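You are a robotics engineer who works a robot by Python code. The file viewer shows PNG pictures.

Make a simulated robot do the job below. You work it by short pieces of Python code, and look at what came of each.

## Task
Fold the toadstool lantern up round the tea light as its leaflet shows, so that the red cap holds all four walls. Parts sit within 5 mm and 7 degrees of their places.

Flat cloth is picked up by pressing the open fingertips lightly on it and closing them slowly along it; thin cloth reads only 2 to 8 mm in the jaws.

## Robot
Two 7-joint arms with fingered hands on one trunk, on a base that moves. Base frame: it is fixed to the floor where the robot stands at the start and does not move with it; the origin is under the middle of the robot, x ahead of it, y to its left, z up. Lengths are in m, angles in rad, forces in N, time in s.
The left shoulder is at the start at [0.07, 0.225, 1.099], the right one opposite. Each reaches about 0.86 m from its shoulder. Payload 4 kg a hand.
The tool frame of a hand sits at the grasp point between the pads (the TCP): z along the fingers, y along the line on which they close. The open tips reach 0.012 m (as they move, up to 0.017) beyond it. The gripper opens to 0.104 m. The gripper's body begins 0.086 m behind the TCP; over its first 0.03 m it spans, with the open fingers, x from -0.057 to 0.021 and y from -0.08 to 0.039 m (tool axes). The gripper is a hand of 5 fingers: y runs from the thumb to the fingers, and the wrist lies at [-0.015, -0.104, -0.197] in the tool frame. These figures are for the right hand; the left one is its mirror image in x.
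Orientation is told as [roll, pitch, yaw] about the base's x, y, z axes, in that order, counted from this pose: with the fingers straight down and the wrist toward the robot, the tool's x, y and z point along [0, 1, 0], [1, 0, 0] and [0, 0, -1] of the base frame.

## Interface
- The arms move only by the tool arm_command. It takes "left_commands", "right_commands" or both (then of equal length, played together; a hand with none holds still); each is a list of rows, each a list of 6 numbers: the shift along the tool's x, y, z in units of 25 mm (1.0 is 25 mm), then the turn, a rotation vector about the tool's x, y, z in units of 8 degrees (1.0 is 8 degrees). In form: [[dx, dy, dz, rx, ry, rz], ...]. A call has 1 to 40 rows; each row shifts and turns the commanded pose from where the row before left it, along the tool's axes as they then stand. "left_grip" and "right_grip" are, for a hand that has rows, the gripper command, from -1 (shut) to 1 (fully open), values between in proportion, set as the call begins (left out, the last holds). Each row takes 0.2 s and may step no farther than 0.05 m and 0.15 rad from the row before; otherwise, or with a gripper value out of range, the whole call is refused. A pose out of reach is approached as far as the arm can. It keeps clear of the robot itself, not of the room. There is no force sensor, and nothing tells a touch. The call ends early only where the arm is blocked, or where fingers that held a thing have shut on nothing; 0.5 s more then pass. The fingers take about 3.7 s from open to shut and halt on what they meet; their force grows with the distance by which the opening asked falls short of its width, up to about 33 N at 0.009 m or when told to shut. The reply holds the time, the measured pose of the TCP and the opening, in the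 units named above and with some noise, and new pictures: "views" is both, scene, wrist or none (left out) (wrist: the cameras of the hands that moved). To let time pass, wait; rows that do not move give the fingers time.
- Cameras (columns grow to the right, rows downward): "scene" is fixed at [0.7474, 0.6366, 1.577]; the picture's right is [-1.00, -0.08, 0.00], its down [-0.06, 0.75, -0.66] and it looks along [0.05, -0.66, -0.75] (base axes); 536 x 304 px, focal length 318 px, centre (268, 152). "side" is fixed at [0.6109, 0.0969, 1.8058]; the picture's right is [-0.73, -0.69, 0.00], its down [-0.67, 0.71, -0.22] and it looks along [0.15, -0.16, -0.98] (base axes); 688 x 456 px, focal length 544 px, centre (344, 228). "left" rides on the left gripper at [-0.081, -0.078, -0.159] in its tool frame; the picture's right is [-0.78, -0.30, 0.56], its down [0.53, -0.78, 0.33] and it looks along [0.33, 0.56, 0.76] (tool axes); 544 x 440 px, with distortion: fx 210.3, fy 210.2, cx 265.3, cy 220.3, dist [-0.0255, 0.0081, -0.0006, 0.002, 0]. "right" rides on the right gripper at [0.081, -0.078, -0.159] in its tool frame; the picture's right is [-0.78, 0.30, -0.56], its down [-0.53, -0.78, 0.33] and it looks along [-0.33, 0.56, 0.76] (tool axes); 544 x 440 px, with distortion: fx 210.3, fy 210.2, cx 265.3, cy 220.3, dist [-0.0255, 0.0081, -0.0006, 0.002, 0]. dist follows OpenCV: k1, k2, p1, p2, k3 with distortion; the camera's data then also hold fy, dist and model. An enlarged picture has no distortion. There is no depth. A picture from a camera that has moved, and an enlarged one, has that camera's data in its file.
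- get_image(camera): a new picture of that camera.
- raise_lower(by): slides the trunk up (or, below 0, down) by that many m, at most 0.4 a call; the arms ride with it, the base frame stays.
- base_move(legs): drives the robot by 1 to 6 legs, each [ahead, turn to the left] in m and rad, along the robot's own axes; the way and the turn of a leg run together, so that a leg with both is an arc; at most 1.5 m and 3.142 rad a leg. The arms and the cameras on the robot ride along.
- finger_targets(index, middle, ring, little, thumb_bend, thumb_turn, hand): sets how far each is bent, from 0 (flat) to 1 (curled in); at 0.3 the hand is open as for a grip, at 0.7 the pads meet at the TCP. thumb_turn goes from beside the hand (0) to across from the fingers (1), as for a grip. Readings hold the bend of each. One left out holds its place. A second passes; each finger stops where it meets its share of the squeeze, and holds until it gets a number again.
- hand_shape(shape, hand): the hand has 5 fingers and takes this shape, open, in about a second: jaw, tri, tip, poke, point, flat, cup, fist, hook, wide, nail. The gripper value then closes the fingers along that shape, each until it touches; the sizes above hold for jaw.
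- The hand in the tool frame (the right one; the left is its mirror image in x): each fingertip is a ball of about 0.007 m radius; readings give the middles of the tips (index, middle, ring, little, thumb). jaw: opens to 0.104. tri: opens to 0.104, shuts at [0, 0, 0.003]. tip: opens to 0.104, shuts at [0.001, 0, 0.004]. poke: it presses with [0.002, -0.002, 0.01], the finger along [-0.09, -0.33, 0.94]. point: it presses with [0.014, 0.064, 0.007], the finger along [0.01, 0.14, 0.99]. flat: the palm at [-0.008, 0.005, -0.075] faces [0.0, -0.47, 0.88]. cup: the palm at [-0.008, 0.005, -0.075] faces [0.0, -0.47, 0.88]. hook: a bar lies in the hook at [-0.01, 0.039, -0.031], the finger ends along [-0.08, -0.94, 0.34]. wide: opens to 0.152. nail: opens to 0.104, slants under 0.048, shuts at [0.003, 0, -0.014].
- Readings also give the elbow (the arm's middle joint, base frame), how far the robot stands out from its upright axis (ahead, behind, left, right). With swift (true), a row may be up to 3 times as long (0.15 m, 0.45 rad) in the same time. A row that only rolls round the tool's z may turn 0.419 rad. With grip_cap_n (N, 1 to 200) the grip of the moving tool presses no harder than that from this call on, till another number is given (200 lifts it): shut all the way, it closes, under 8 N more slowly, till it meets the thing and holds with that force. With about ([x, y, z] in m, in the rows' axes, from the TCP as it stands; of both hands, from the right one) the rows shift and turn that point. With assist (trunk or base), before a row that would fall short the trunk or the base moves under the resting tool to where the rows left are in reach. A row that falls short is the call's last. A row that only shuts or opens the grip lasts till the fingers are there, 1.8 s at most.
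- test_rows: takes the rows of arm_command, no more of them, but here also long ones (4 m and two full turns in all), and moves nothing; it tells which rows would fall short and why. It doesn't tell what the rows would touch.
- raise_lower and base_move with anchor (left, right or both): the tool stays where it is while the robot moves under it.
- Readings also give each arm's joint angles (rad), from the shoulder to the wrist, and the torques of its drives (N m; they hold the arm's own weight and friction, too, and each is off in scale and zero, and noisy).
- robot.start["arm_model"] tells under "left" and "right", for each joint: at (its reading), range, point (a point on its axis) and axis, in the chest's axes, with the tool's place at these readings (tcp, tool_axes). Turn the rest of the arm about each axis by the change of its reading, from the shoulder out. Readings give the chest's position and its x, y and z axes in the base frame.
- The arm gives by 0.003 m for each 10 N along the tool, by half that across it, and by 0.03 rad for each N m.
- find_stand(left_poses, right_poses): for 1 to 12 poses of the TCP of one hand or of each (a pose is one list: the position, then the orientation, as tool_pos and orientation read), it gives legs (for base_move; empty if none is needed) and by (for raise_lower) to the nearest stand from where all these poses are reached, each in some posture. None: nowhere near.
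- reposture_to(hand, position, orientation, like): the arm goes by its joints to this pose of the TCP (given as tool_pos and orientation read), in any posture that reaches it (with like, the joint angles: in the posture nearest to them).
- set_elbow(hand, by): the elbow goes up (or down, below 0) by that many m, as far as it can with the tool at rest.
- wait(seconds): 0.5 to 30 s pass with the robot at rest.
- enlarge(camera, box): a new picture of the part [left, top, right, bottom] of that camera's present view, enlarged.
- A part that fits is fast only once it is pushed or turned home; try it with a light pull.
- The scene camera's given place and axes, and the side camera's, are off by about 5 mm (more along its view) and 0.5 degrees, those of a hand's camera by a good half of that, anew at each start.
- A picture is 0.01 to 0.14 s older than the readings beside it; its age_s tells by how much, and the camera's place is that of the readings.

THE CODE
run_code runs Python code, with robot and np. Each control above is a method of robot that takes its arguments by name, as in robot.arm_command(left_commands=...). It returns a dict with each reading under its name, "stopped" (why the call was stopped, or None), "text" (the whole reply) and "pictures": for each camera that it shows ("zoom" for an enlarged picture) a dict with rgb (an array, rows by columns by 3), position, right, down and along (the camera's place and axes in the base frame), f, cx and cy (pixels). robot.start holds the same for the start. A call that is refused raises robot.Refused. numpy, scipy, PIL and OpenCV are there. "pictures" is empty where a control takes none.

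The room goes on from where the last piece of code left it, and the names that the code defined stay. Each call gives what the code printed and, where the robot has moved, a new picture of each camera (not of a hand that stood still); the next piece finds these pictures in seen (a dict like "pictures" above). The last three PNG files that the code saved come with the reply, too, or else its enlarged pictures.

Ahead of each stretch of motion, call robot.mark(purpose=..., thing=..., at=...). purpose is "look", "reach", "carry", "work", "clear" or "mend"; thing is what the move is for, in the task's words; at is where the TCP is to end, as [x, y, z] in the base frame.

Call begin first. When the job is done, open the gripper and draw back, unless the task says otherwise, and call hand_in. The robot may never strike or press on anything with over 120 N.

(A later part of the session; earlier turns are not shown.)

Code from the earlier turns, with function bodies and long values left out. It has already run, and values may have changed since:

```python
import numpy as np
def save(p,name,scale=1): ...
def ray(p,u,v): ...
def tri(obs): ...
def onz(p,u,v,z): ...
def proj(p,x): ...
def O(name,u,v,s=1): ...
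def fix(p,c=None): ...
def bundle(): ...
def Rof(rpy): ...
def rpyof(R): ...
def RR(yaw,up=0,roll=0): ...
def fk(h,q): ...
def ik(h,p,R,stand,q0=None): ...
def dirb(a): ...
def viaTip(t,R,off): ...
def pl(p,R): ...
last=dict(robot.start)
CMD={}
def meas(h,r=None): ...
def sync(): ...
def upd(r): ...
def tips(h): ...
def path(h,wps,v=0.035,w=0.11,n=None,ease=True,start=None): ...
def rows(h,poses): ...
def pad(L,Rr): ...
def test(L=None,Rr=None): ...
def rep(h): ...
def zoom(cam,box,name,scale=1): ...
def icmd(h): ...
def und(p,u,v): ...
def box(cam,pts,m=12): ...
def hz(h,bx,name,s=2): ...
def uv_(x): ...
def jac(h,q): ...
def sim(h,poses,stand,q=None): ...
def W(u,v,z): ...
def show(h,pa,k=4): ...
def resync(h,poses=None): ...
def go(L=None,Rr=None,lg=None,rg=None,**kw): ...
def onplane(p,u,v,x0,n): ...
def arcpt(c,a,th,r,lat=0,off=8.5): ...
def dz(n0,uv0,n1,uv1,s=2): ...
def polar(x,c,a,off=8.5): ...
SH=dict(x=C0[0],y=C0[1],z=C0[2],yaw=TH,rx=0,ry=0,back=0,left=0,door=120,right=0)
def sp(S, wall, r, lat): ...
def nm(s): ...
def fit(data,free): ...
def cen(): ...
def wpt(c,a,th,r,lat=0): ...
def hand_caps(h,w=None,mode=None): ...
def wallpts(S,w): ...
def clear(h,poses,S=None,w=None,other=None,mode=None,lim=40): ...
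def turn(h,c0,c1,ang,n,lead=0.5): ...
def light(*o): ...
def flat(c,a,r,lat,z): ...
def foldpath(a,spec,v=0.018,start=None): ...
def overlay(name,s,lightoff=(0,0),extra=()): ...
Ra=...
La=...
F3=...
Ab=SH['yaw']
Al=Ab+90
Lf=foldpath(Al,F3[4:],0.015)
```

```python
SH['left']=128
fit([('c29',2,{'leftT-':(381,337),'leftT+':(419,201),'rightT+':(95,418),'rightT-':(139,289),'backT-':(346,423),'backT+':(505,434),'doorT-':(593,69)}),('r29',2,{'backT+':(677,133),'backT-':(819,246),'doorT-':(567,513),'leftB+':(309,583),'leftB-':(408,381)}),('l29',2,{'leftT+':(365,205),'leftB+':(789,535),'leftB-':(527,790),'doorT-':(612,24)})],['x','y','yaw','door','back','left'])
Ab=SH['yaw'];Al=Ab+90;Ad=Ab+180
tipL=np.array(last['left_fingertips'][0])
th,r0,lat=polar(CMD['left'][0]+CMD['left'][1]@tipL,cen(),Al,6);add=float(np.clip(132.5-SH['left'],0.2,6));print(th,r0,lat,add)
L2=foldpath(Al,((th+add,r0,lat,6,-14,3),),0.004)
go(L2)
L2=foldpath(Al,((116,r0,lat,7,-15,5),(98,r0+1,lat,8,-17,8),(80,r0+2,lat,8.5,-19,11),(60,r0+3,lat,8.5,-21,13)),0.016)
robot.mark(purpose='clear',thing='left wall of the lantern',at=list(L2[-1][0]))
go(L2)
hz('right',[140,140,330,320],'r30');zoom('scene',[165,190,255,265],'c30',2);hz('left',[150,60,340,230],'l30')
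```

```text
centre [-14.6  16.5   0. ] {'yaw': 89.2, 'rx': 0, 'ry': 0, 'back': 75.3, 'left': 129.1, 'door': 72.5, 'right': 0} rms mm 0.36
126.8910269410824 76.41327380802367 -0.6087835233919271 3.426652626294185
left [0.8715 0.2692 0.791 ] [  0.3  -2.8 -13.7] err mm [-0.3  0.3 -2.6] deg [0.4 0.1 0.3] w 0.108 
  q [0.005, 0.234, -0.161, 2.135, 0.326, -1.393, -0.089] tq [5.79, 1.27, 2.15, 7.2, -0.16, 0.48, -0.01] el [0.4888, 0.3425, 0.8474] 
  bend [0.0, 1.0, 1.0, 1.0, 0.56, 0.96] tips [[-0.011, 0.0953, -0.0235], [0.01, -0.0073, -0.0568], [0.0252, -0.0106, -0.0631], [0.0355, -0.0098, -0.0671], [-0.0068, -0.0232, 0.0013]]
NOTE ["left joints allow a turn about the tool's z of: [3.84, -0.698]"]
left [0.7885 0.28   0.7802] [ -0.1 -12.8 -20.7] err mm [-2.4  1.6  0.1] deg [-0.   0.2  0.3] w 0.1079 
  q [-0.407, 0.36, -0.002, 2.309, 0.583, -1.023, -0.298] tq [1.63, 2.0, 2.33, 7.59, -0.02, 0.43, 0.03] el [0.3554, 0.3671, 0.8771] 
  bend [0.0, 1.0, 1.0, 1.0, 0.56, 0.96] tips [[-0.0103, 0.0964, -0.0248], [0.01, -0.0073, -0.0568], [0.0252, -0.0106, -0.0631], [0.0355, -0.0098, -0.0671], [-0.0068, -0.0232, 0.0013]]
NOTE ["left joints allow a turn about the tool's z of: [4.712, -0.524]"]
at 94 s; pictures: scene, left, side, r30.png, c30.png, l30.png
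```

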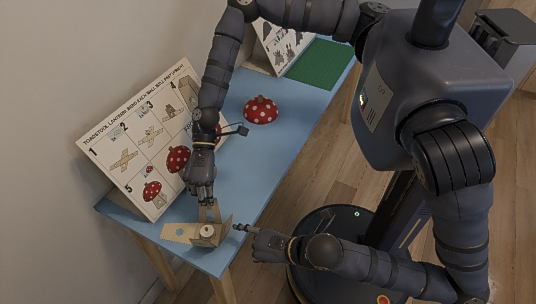

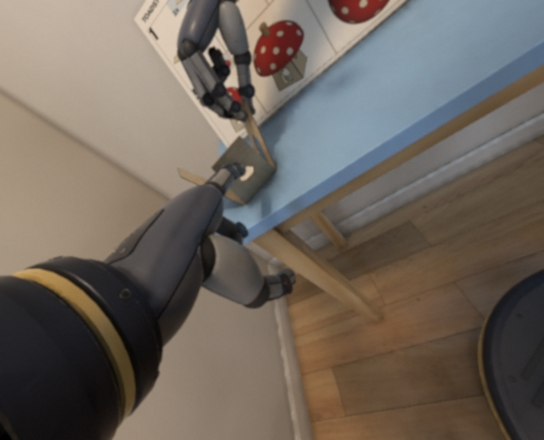

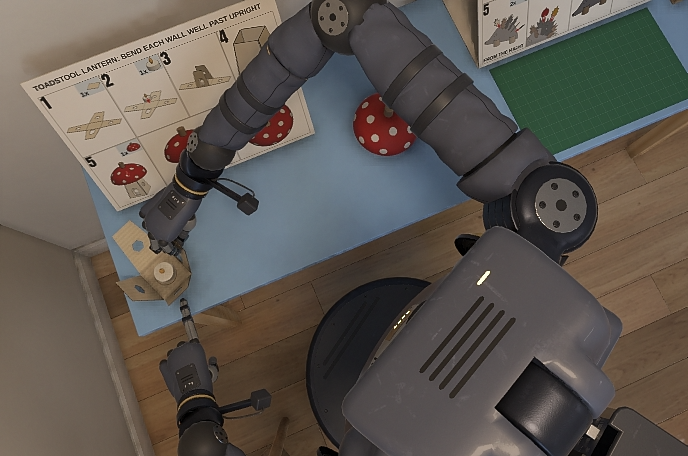

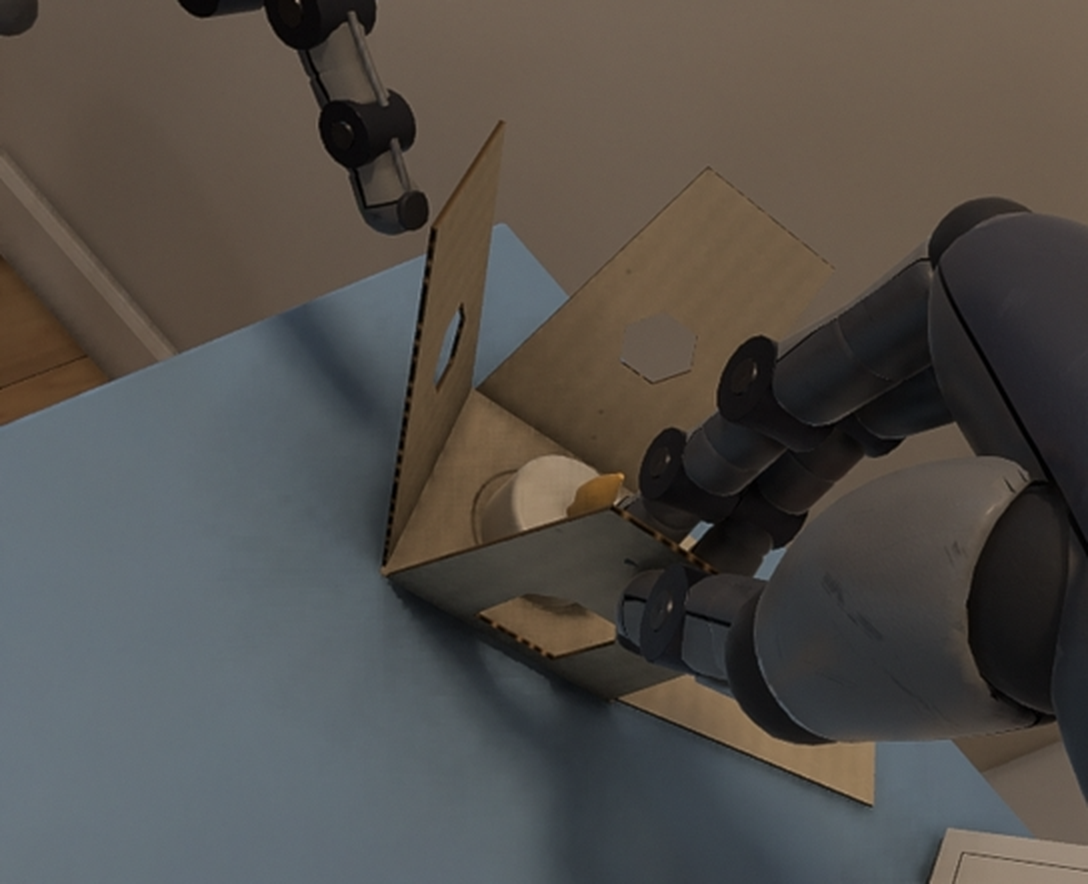

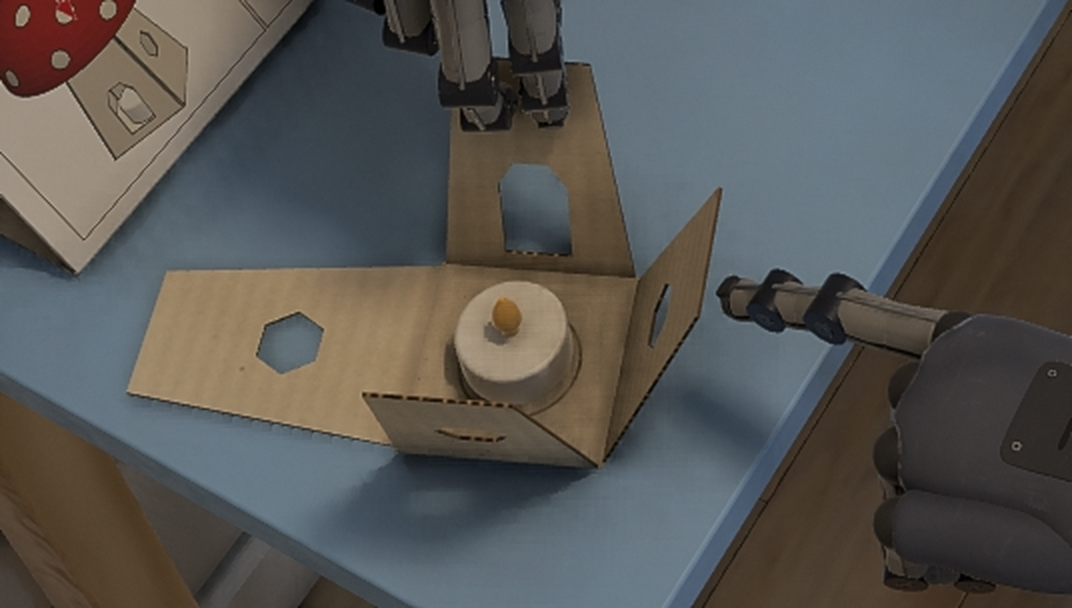

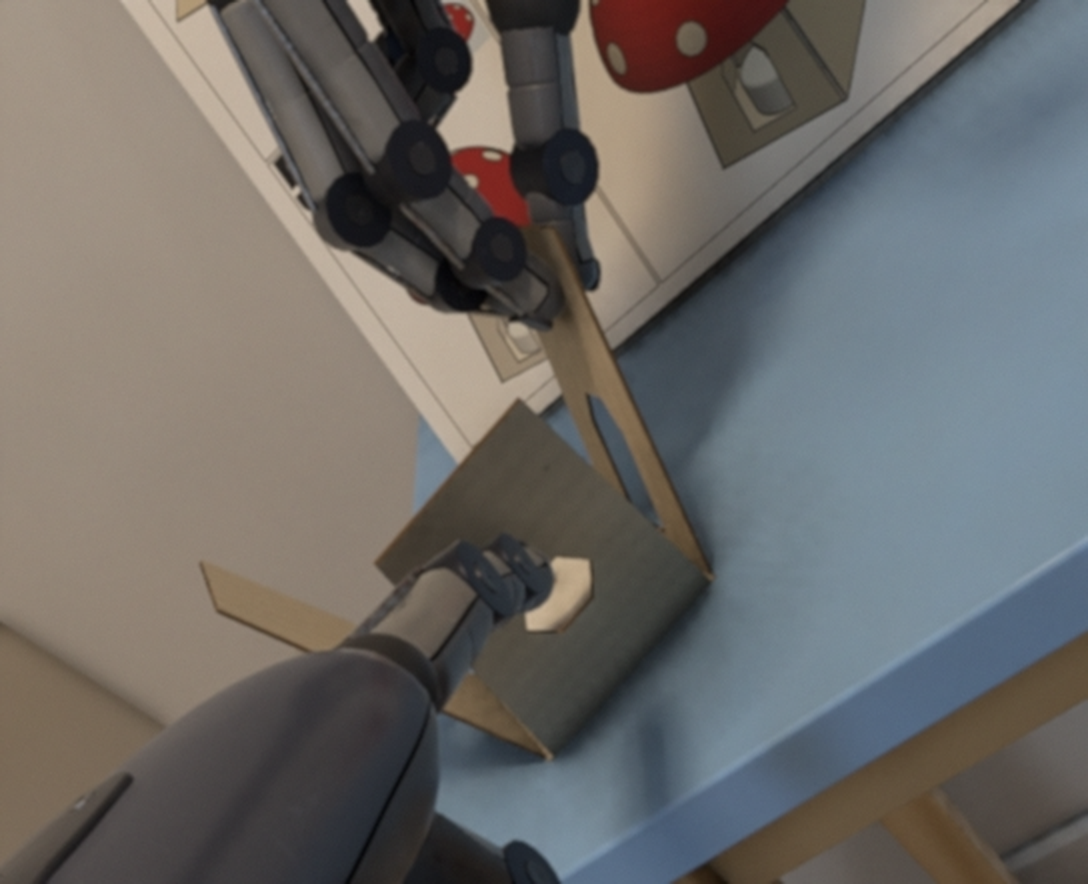

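```python
SH['left']=72
fit([('c30',2,{'leftT-':(698,317),'leftT+':(721,188),'rightT+':(128,392),'rightT-':(167,271),'backT-':(363,394),'backT+':(511,404),'doorT-':(589,64)}),('r30',2,{'backT+':(708,168),'backT-':(833,269),'doorT-':(614,507),'leftT+':(433,229),'leftT-':(503,121)}),('l30',2,{'leftT+':(519,399),'leftT-':(374,563),'leftB+':(712,577),'leftB-':(551,757),'backT+':(202,561)})],['x','y','yaw','door','back','left'])
light(('c30',2,502,298),('r30',2,622,475))
for rot,cc in ((35,(-35,32)),(42,(-45,25))):
    c2=W(*cc,0);Ra=turn('right',cen(),c2,rot,9,1.0)
    S0=dict(SH);SH.update(x=c2[0],y=c2[1],yaw=SH['yaw']+rot);Ar=SH['yaw']-90;print('Ar',Ar)
    La=path('left',[viaTip(W(-135,85,65),RR(-35,12),tipL),viaTip(W(-60,165,25),RR(-48,12),tipL),viaTip(arcpt(cen(),Ar,0,92,45,22),RR(-57,13),tipL),viaTip(arcpt(cen(),Ar,0,82,8,22),RR(-60,13),tipL)])
    F4=((0,82,8,12,-60,13),(20,80,8,12,-64,13),(40,77,7,11,-71,12),(60,75,5,9,-79,10),(80,75,2,8,-87,7),(100,75,0,7.5,-93,3),(116,75,0,7,-97,-1),(127,75,0,7,-99,-4))
    Lf=foldpath(Ar,F4,0.015,start=La[-1])
    test(La+Lf,Ra);clear('right',Ra[-1:],w=0,lim=90);clear('left',La[4:],other=Ra[-1:]);clear('left',Lf,other=Ra[-1:],lim=60);show('left',La+Lf,3);show('right',Ra,9)
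    SH.update(S0)
```

```text
centre [-15.2  16.5   0. ] {'yaw': 89.4, 'rx': 0, 'ry': 0, 'back': 77.0, 'left': 65.9, 'door': 72.2, 'right': 0} rms mm 1.56
light: to back -3.2 to left -1.0 z 40.2 [0.0004 0.0004]
Ar 34.433884219076845
every row is in reach
left fingertips at the last pose, as now bent (base frame): [[0.934, 0.255, 0.824], [0.97, 0.351, 0.863], [0.985, 0.352, 0.869], [0.996, 0.35, 0.873], [0.956, 0.375, 0.805]]
right fingertips at the last pose, as now bent (base frame): [[0.962, 0.206, 0.842], [0.977, 0.216, 0.842], [1.008, 0.201, 0.904], [1.018, 0.207, 0.909], [0.976, 0.202, 0.838]]
right {'left': (56.7, 'indextip', 0), 'door': (-1.1, 'indextip', 0), 'right': (79.6, 'middletip', 0), 'table': (71.3, 'thumbtip', 0), 'leaflet': (53.9, 'wrist', 0)}
left {'right': (5.5, 'index', 9), 'table': (28.1, 'indextip', 9), 'other': (145.8, 'indextip', 0)}
left {'back': (17.6, 'index', 13), 'left': (46.9, 'indextip', 13), 'door': (46.2, 'indextip', 13), 'right': (-7.1, 'index', 1), 'table': (27.2, 'indextip', 2), 'other': (37.0, 'indextip', 11)}
   left [-0.39  0.43  0.04  2.27  0.7  -1.01 -0.34] [0.36  0.391 0.885]
   left [-0.36  0.69  0.17  2.08  1.17 -0.96 -0.62] [0.371 0.467 0.926]
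   left [-0.09  0.8   0.06  1.71  1.48 -1.07 -0.98] [0.438 0.502 0.939]
   left [ 0.42  0.65 -0.2   1.1   1.51 -1.23 -1.37] [0.568 0.482 0.935]
   left [ 0.7   0.48 -0.31  0.64  1.48 -1.28 -1.65] [0.654 0.444 0.954]
   left [ 0.7   0.47 -0.33  0.71  1.47 -1.3  -1.6 ] [0.655 0.442 0.954]
   left [ 0.78  0.48 -0.36  0.71  1.47 -1.42 -1.61] [0.67  0.447 0.971]
   left [ 0.87  0.47 -0.44  0.74  1.44 -1.59 -1.65] [0.689 0.446 0.991]
   left [ 0.88  0.47 -0.52  0.92  1.39 -1.71 -1.63] [0.691 0.445 0.992]
   left [ 0.84  0.49 -0.59  1.12  1.33 -1.73 -1.56] [0.68  0.448 0.982]
   left [ 0.84  0.49 -0.59  1.12  1.33 -1.73 -1.56] [0.68  0.448 0.982]
   right [ 1.76  0.22 -2.42  1.48  0.56  0.35  1.08] [ 0.873 -0.185  1.215]
   right [ 1.58 -0.12 -2.56  0.7   0.33  1.19  1.15] [ 0.86  -0.076  1.156]
Ar 41.433884219076845
every row is in reach
left fingertips at the last pose, as now bent (base frame): [[0.922, 0.252, 0.824], [0.958, 0.348, 0.863], [0.973, 0.349, 0.869], [0.984, 0.347, 0.873], [0.944, 0.372, 0.806]]
right fingertips at the last pose, as now bent (base frame): [[0.957, 0.207, 0.842], [0.97, 0.219, 0.841], [1.002, 0.208, 0.904], [1.012, 0.215, 0.908], [0.971, 0.204, 0.838]]
right {'left': (56.7, 'indextip', 0), 'door': (-1.1, 'indextip', 0), 'right': (79.6, 'middletip', 0), 'table': (71.3, 'thumbtip', 0), 'leaflet': (53.2, 'wrist', 0)}
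left {'right': (5.5, 'index', 8), 'table': (27.1, 'indextip', 8), 'other': (141.2, 'indextip', 0)}
left {'back': (22.0, 'index', 13), 'left': (47.0, 'indextip', 13), 'door': (46.1, 'indextip', 13), 'right': (-6.9, 'index', 1), 'table': (26.2, 'indextip', 2), 'other': (37.0, 'indextip', 11)}
   left [-0.39  0.44  0.04  2.27  0.7  -1.01 -0.34] [0.36  0.392 0.885]
   left [-0.36  0.7   0.17  2.07  1.19 -0.96 -0.64] [0.373 0.47  0.928]
   left [-0.03  0.8   0.03  1.66  1.49 -1.08 -1.01] [0.451 0.503 0.938]
   left [ 0.44  0.63 -0.22  1.03  1.53 -1.24 -1.44] [0.575 0.477 0.934]
   left [ 0.62  0.5  -0.3   0.78  1.49 -1.28 -1.6 ] [0.633 0.449 0.942]
   left [ 0.64  0.53 -0.31  0.84  1.49 -1.34 -1.56] [0.634 0.456 0.949]
   left [ 0.73  0.53 -0.37  0.83  1.49 -1.49 -1.59] [0.654 0.46  0.968]
   left [ 0.83  0.51 -0.46  0.89  1.45 -1.65 -1.61] [0.674 0.456 0.984]
   left [ 0.82  0.51 -0.54  1.08  1.39 -1.72 -1.56] [0.674 0.454 0.982]
   left [ 0.8   0.52 -0.58  1.19  1.35 -1.73 -1.52] [0.67  0.454 0.977]
   right [ 1.76  0.22 -2.43  1.48  0.56  0.36  1.08] [ 0.873 -0.184  1.216]
   right [ 1.52 -0.18 -2.58  0.53  0.29  1.35  1.13] [ 0.852 -0.057  1.135]
at 94 s; pictures: scene, side
```

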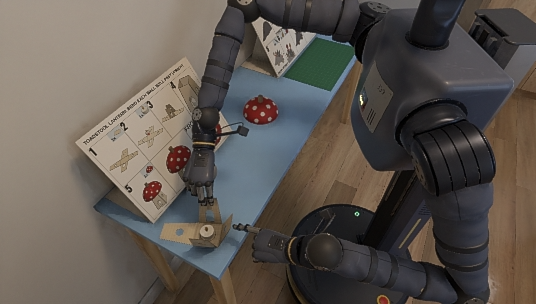

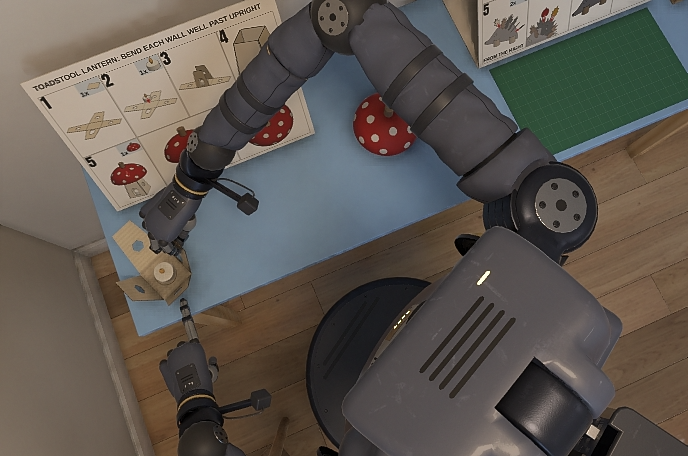

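```python
fit([('c30',2,{'leftT-':(698,317),'leftT+':(721,188),'rightT+':(128,392),'rightT-':(167,271),'backT-':(363,394),'backT+':(511,404),'doorT-':(589,64)}),('r30',2,{'backT+':(708,168),'backT-':(833,269),'doorT-':(614,507),'leftT+':(433,229),'leftT-':(503,121)}),('l30',2,{'leftT+':(519,399),'leftT-':(374,563),'leftB+':(712,577),'leftB-':(551,757),'backT-':(202,561),'backT+':(218,611)})],['x','y','yaw','door','back','left'])
light(('c30',2,502,298),('r30',2,622,475))
zoom('side',[110,230,210,310],'s31',1.5);overlay('s31',1.5)
```

```text
centre [-15.   15.5   0. ] {'yaw': 89.6, 'rx': 0, 'ry': 0, 'back': 75.2, 'left': 66.5, 'door': 73.0, 'right': 0} rms mm 0.32
light: to back -2.2 to left -1.1 z 40.2 [0.0004 0.0004]
at 94 s; pictures: s31.png, s31_o.png
```

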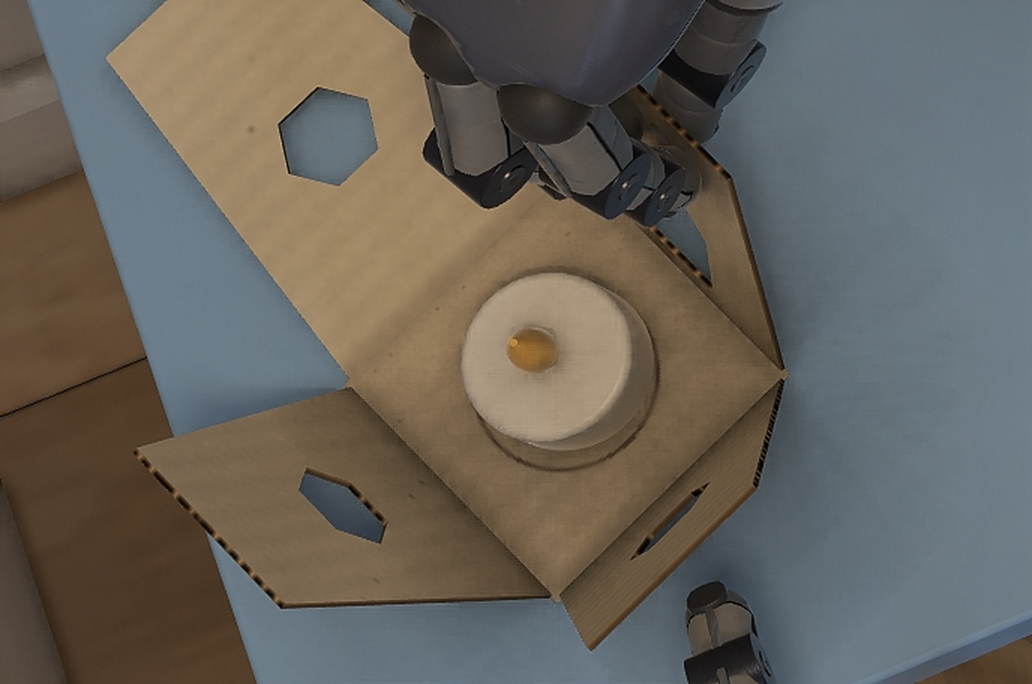

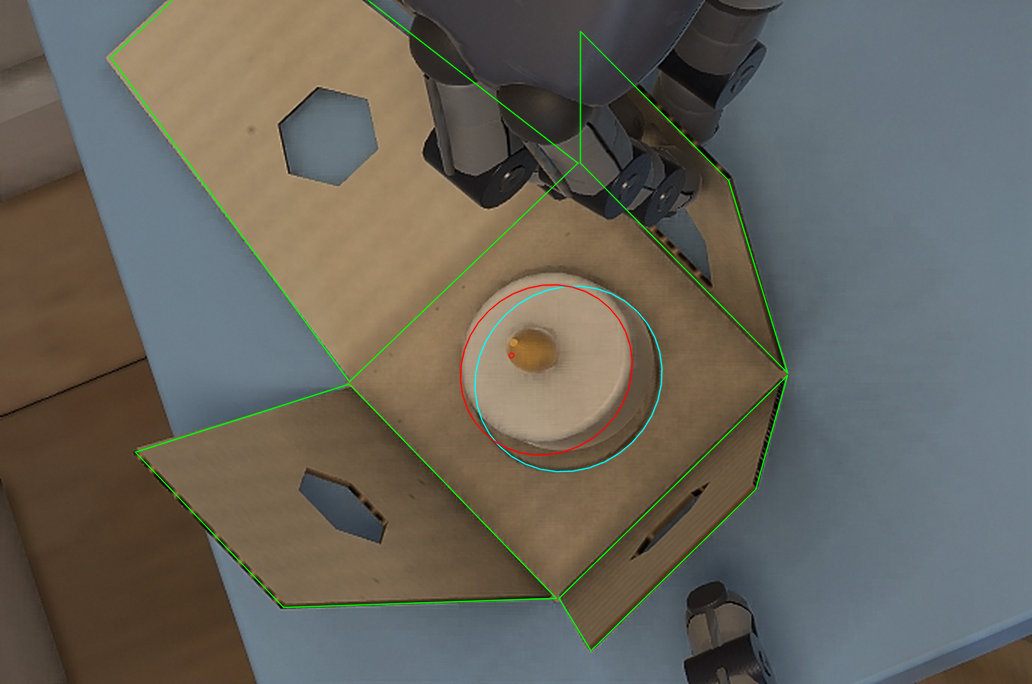

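```python
Ab=SH['yaw'];Al=Ab+90;Ad=Ab+180
tipL=np.array([-0.0108,0.0957,-0.0247])
L1=foldpath(Al,((80,80,0,8.5,-19,11),(100,79,0,8,-17,8),(118,78,0,7,-15,5),(130,77,0,6,-14,3)),0.018)
robot.mark(purpose='work',thing='left wall of the lantern',at=list(L1[-1][0]))
go(L1)
upd(robot.wait(seconds=25))
zoom('scene',[165,190,255,265],'c32',2)
L2=foldpath(Al,((116,77,0,7,-15,5),(98,78,0,8,-17,8),(80,79,0,8.5,-19,11),(63,80,0,8.5,-21,13)),0.016)
robot.mark(purpose='clear',thing='left wall of the lantern',at=list(L2[-1][0]))
go(L2)
hz('right',[140,140,330,320],'r33');zoom('scene',[165,190,255,265],'c33',2)
```

```text
left [0.8719 0.2675 0.7949] [ -0.1  -2.7 -13.6] err mm [ 0.7 -0.1 -0.3] deg [0.  0.3 0.4] w 0.1079 
  q [0.014, 0.223, -0.159, 2.135, 0.326, -1.408, -0.089] tq [6.05, 0.66, 2.11, 6.49, -0.13, 0.41, 0.02] el [0.4904, 0.3417, 0.8467] 
  bend [0.0, 1.0, 1.0, 1.0, 0.56, 0.96] tips [[-0.0103, 0.0964, -0.0248], [0.01, -0.0073, -0.0568], [0.0252, -0.0106, -0.0631], [0.0355, -0.0098, -0.0671], [-0.0068, -0.0232, 0.0013]]
NOTE ["left joints allow a turn about the tool's z of: [3.84, -0.698]"]
left [0.7913 0.2759 0.7827] [ -0.1 -13.  -20.7] err mm [-2.  -0.5 -1.2] deg [-0.1  0.   0.2] w 0.108 
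  q [-0.391, 0.349, -0.005, 2.316, 0.578, -1.042, -0.298] tq [2.19, 2.29, 2.14, 7.64, -0.01, 0.44, 0.02] el [0.3595, 0.3642, 0.8769] 
  bend [0.0, 1.0, 1.0, 1.0, 0.55, 0.96] tips [[-0.0103, 0.0964, -0.0248], [0.01, -0.0073, -0.0568], [0.0252, -0.0106, -0.0631], [0.0355, -0.0098, -0.0671], [-0.0068, -0.0232, 0.0013]]
NOTE ["left joints allow a turn about the tool's z of: [4.712, -0.524]"]
at 123 s; pictures: scene, left, side, c32.png, r33.png, c33.png
```

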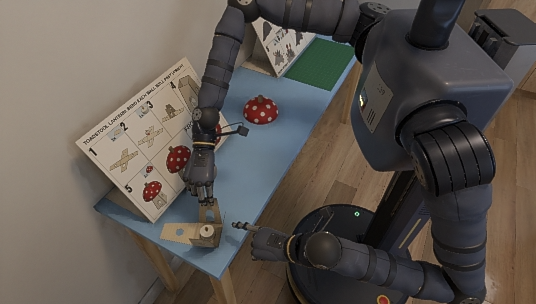

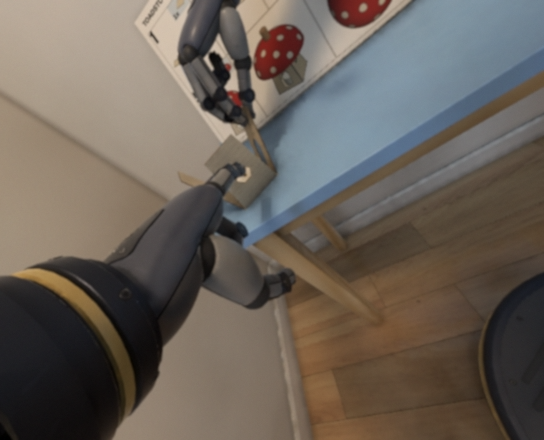

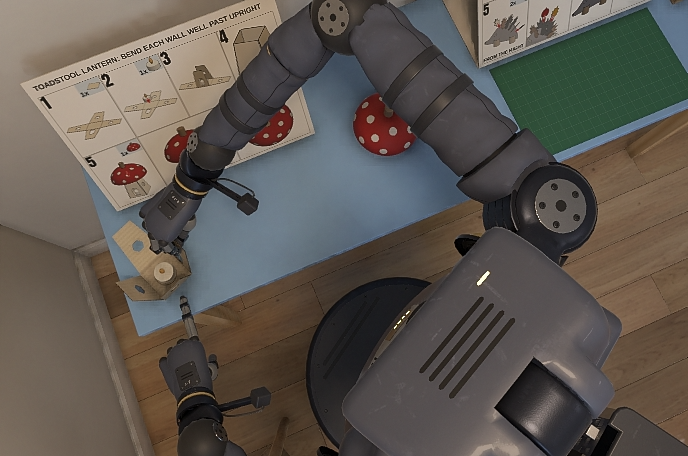

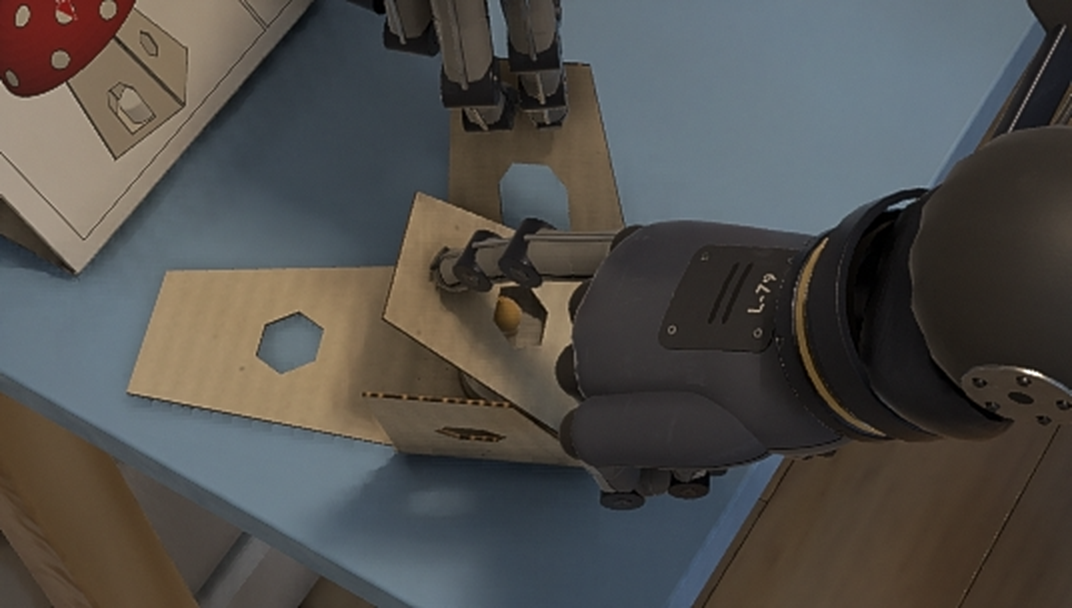

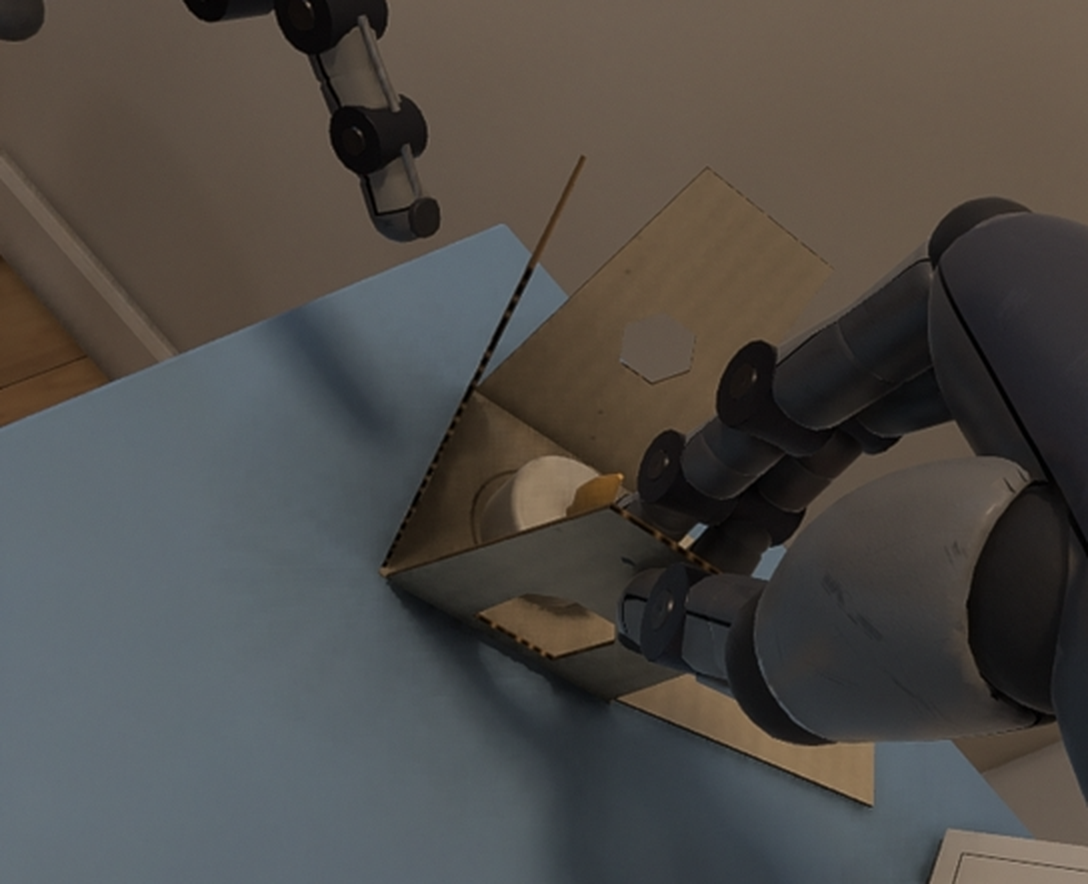

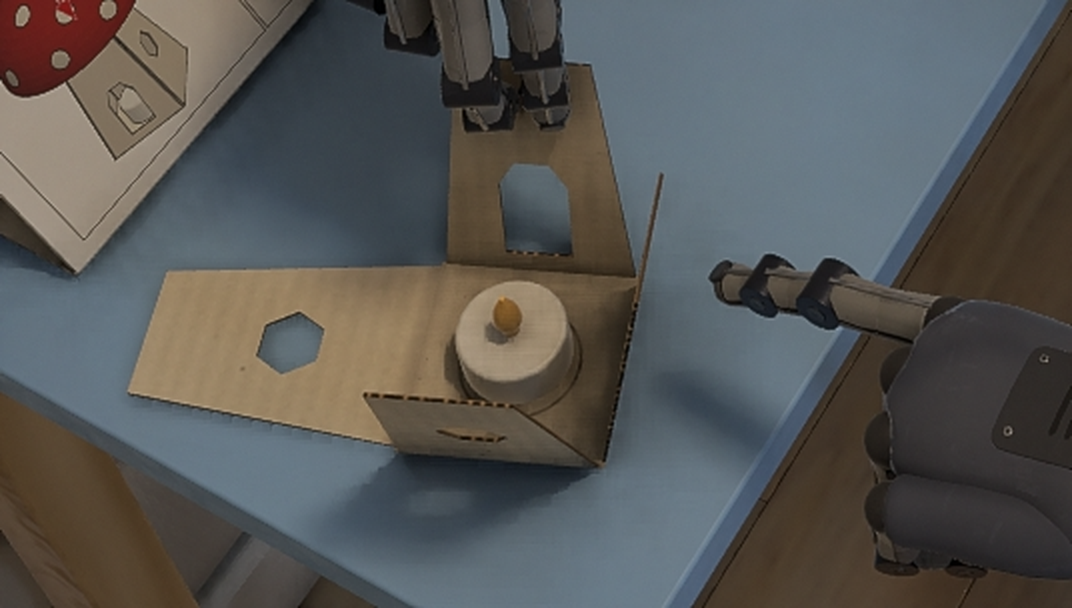

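```python
SH['left']=130
fit([('c32',2,{'leftT-':(384,316),'leftT+':(418,192)})],['left'])
SH['left']=78
fit([('c33',2,{'leftT-':(636,302),'leftT+':(661,174)}),('r33',2,{'leftT+':(530,267),'leftT-':(583,157)})],['left'])
```

```text
centre [-15.   15.5   0. ] {'yaw': 89.6, 'rx': 0, 'ry': 0, 'back': 75.2, 'left': 132.3, 'door': 73.0, 'right': 0} rms mm 0.34
centre [-15.   15.5   0. ] {'yaw': 89.6, 'rx': 0, 'ry': 0, 'back': 75.2, 'left': 78.3, 'door': 73.0, 'right': 0} rms mm 0.2
at 123 s; pictures: none, as the robot has not moved
```

```python
rot=38;c2=W(-40,28,0);S0=dict(SH)
Ra=turn('right',cen(),c2,rot,9,1.0)
def Sat(i):
    t=min(1,(i+1)/9);s=0.4*t+0.6*(3*t*t-2*t**3);k=3*t*t-2*t**3
    return dict(S0,x=S0['x']+(c2[0]-S0['x'])*k,y=S0['y']+(c2[1]-S0['y'])*k,yaw=S0['yaw']+rot*s)
Ar=S0['yaw']+rot-90
La=path('left',[viaTip(W(-150,20,70),RR(-27,12),tipL),viaTip(W(-135,110,60),RR(-37,12),tipL),viaTip(W(-65,170,10),RR(-49,12),tipL),viaTip(arcpt(c2,Ar,0,88,36,23),RR(-57,13),tipL)],n=14)
r=test(La,Ra);clear('left',La,S=Sat,other=Ra)
robot.mark(purpose='work',thing='lantern',at=list(Ra[-1][0]))
```

```text
every row is in reach
left fingertips at the last pose, as now bent (base frame): [[1.006, 0.36, 0.738], [0.965, 0.461, 0.746], [0.975, 0.473, 0.751], [0.984, 0.48, 0.755], [0.949, 0.455, 0.685]]
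right fingertips at the last pose, as now bent (base frame): [[0.958, 0.206, 0.841], [0.971, 0.217, 0.842], [1.003, 0.205, 0.904], [1.014, 0.21, 0.909], [0.972, 0.203, 0.838]]
left {'left': (35.9, 'indextip', 0), 'right': (18.7, 'indextip', 13), 'other': (92.1, 'indextip', 0)}
at 123 s; pictures: scene, side
```

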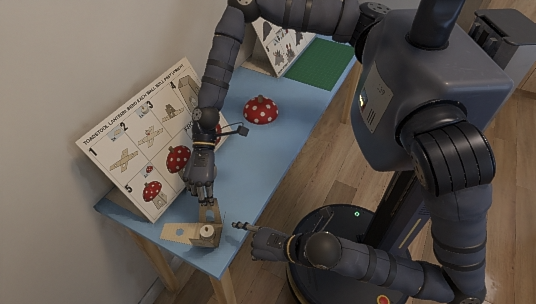

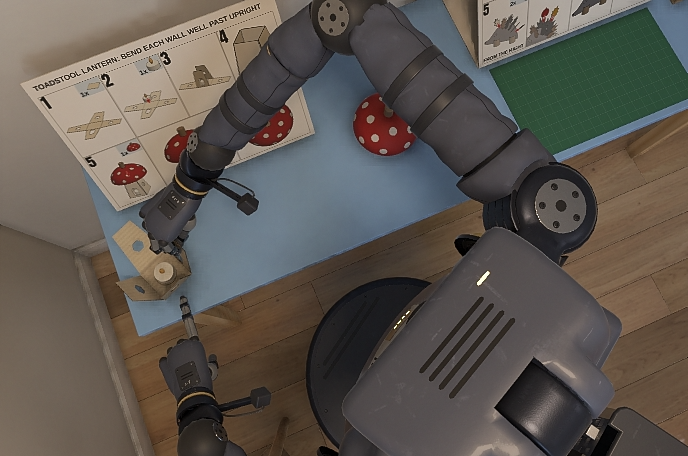

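```python
go(La,Ra)
SH.update(Sat(20))
hz('right',[140,120,350,320],'r34');zoom('scene',[160,190,265,280],'c34',2);hz('left',[190,40,400,220],'l34')
```

```text
left [0.9663 0.4398 0.6928] [ -0.2 -12.7 -56.7] err mm [-2.6  1.1 -0.7] deg [0.1 0.3 0.3] w 0.1076 
  q [0.572, 0.531, -0.253, 0.817, 1.482, -1.274, -1.571] tq [11.08, 4.75, 3.92, 6.09, 0.6, -0.14, 0.02] el [0.6182, 0.4577, 0.9373] 
  bend [0.0, 1.0, 1.0, 1.0, 0.56, 0.96] tips [[-0.0103, 0.0964, -0.0248], [0.01, -0.0073, -0.0568], [0.0252, -0.0106, -0.0631], [0.0355, -0.0098, -0.0671], [-0.0068, -0.0232, 0.0013]]
right [0.9697 0.2072 0.8422] [  0.  -15.9 128.6] err mm [-0.1  0.2 -1.9] deg [-0.1 -0.   0.1] w 0.0 
  q [1.491, -0.051, -2.22, 0.667, -0.079, 1.216, 1.264] tq [19.35, -0.55, 5.08, -3.2, 0.78, 0.41, -0.06] el [0.8667, -0.0922, 1.1338] 
  bend [0.69, 0.7, 1.0, 1.0, 0.7, 1.0] tips [[0.0086, 0.0068, 0.0045], [-0.0082, 0.0064, 0.0037], [-0.0256, -0.0056, -0.0638], [-0.0371, -0.0056, -0.0691], [0.0002, -0.0061, 0.0042]]
NOTE ["left joints allow a turn about the tool's z of: [0.349, -3.84]", "right joints allow a turn about the tool's z of: [2.967, -0.175]"]
at 126 s; pictures: scene, right, left, side, r34.png, c34.png, l34.png
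```

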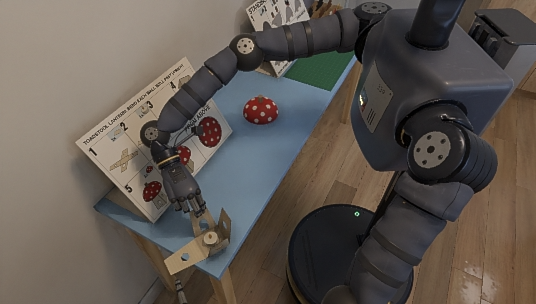

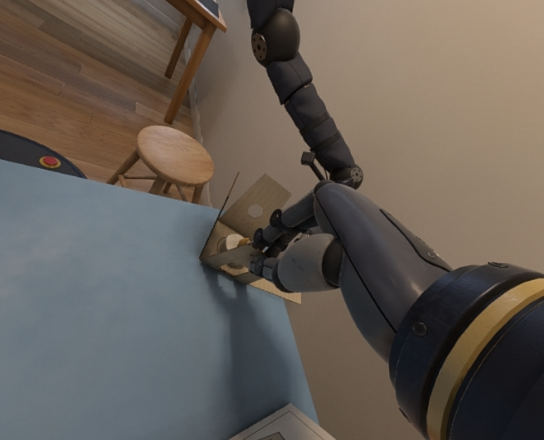

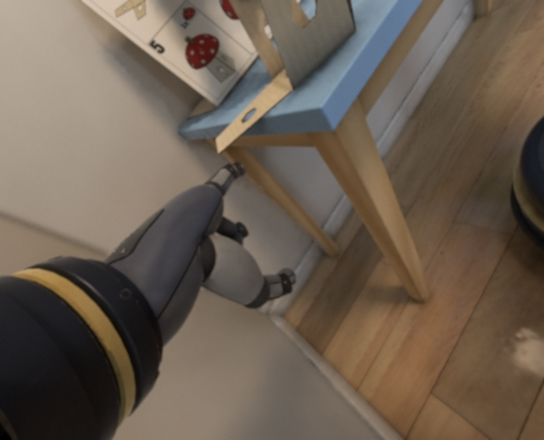

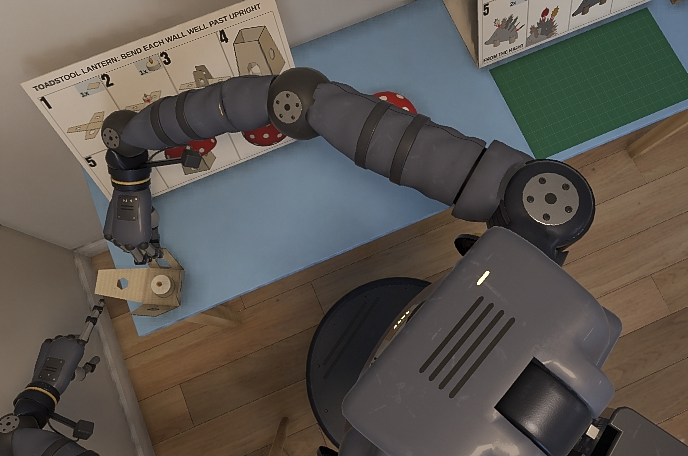

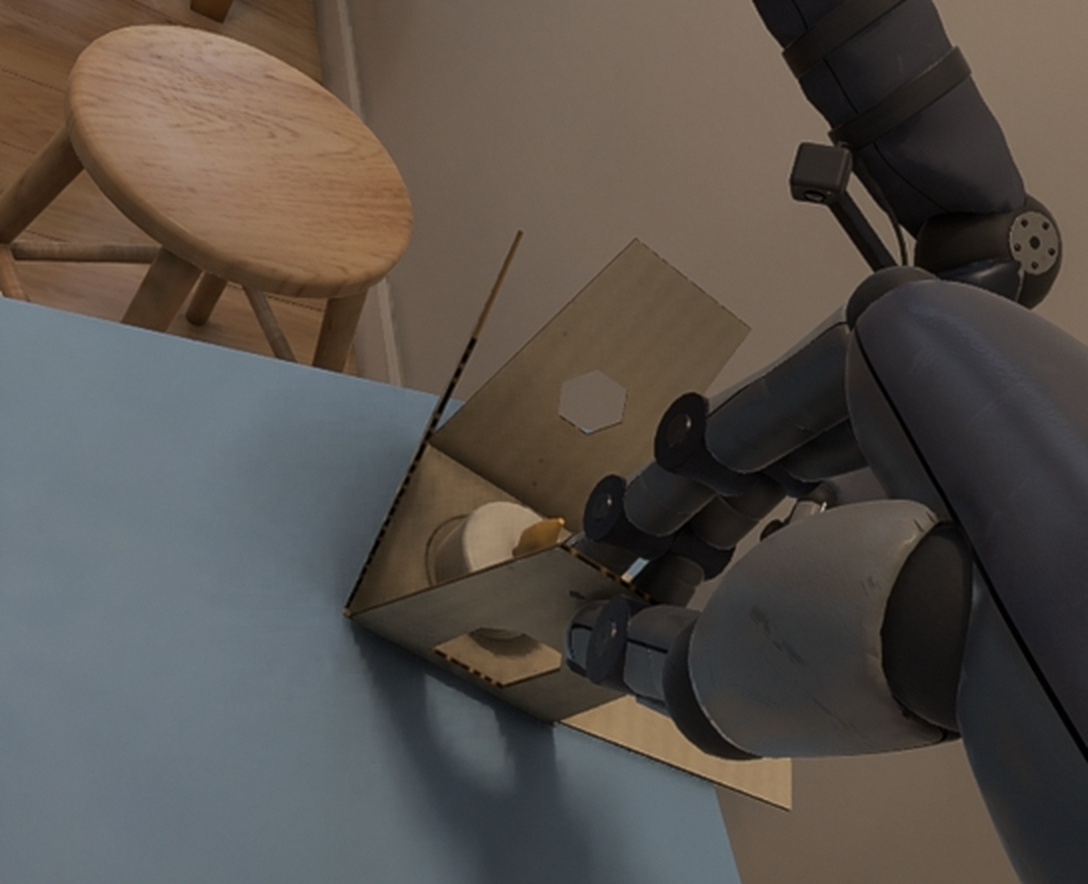

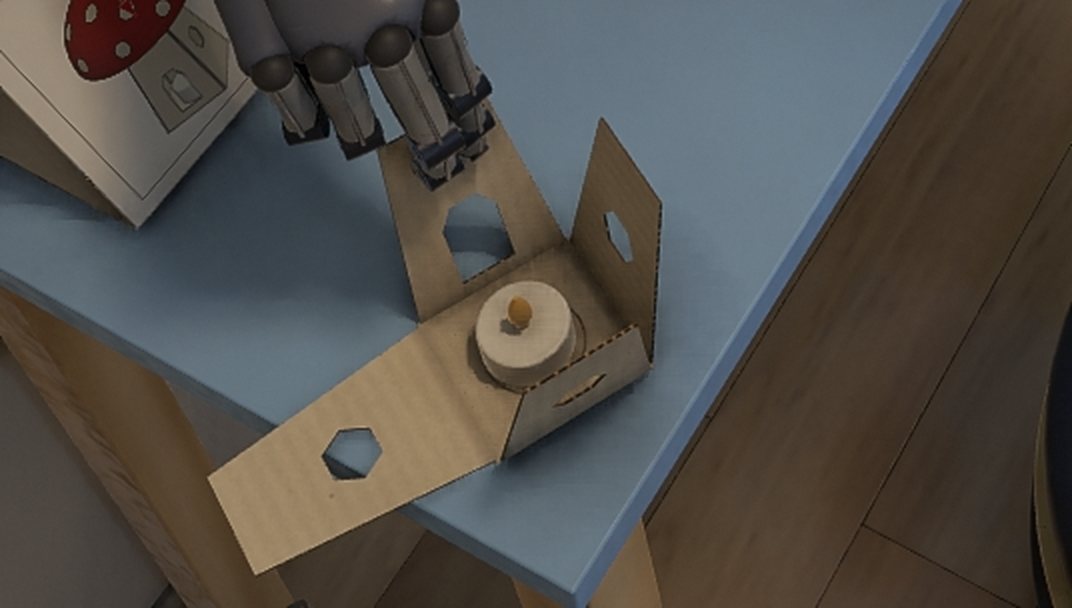

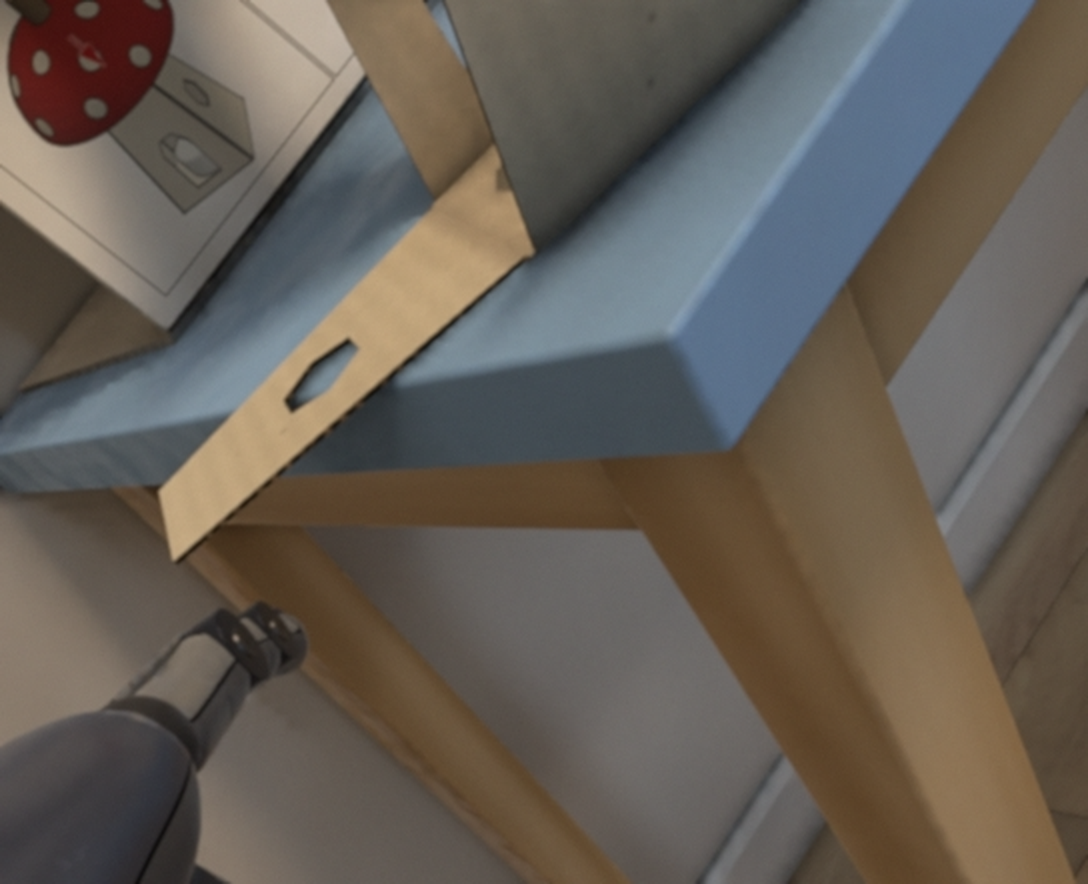

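```python
fit([('c34',2,{'leftT-':(662,205),'leftT+':(602,117),'rightT+':(256,574),'rightT-':(207,478),'backT-':(521,392),'backT+':(636,325),'doorT+':(377,149)}),('r34',2,{'backT+':(637,239),'backT-':(751,329),'doorT-':(560,545),'leftT+':(473,338),'leftT-':(520,231),'rightT-':(791,809)}),('l34',2,{'rightT+':(174,559),'rightT-':(159,489)})],['x','y','yaw','door','back','left'])
light(('c34',2,516,298),('r34',2,562,521))
Ab=SH['yaw'];Ar=Ab-90
F4=((0,82,8,22,-60,14),(4,82,8,15,-61,14),(20,80,8,14,-65,14),(38,77,7,12,-72,14),(56,75,5,9.5,-80,12),(78,75,2,8,-87,8),(100,75,0,7.5,-93,3),(116,75,0,7,-97,-1),(125,75,0,7,-99,-4))
Lf=foldpath(Ar,F4[:5],0.014);r=test(Lf+foldpath(Ar,F4[5:],0.014,start=Lf[-1]));clear('left',Lf[:3])
robot.mark(purpose='work',thing='right wall of the lantern',at=list(foldpath(Ar,F4)[-1][0]))
if 'every row is in reach' in r['text']:
    go(Lf)
    hz('right',[160,120,370,320],'r35');zoom('scene',[160,190,265,280],'c35',2);hz('left',[180,60,390,240],'l35')
```

```text
centre [-36.6  26.7   0. ] {'yaw': 129.0, 'rx': 0, 'ry': 0, 'back': 75.0, 'left': 77.8, 'door': 74.6, 'right': 0} rms mm 0.41
light: to back -1.9 to left -1.1 z 39.5 [0.0002 0.0002]
every row is in reach
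left fingertips at the last pose, as now bent (base frame): [[0.932, 0.252, 0.826], [0.968, 0.348, 0.865], [0.983, 0.348, 0.871], [0.994, 0.346, 0.875], [0.954, 0.371, 0.808]]
left {'right': (5.5, 'index', 2), 'table': (27.3, 'indextip', 2)}
left [0.9913 0.4016 0.7738] [ -0.2 -11.8 -79.7] err mm [-1.4  2.2 -1.1] deg [0.2 0.2 0.3] w 0.1108 
  q [0.862, 0.457, -0.384, 0.67, 1.431, -1.604, -1.716] tq [14.47, 2.74, 3.37, 5.64, 0.63, -0.46, -0.03] el [0.6907, 0.4433, 0.9892] 
  bend [0.0, 1.0, 1.0, 1.0, 0.56, 0.96] tips [[-0.0119, 0.0973, -0.0271], [0.01, -0.0073, -0.0568], [0.0252, -0.0106, -0.0631], [0.0355, -0.0098, -0.0671], [-0.0068, -0.0232, 0.0013]]
NOTE ["left joints allow a turn about the tool's z of: [0.175, -4.014]"]
at 130 s; pictures: scene, left, side, r35.png, c35.png, l35.png
```

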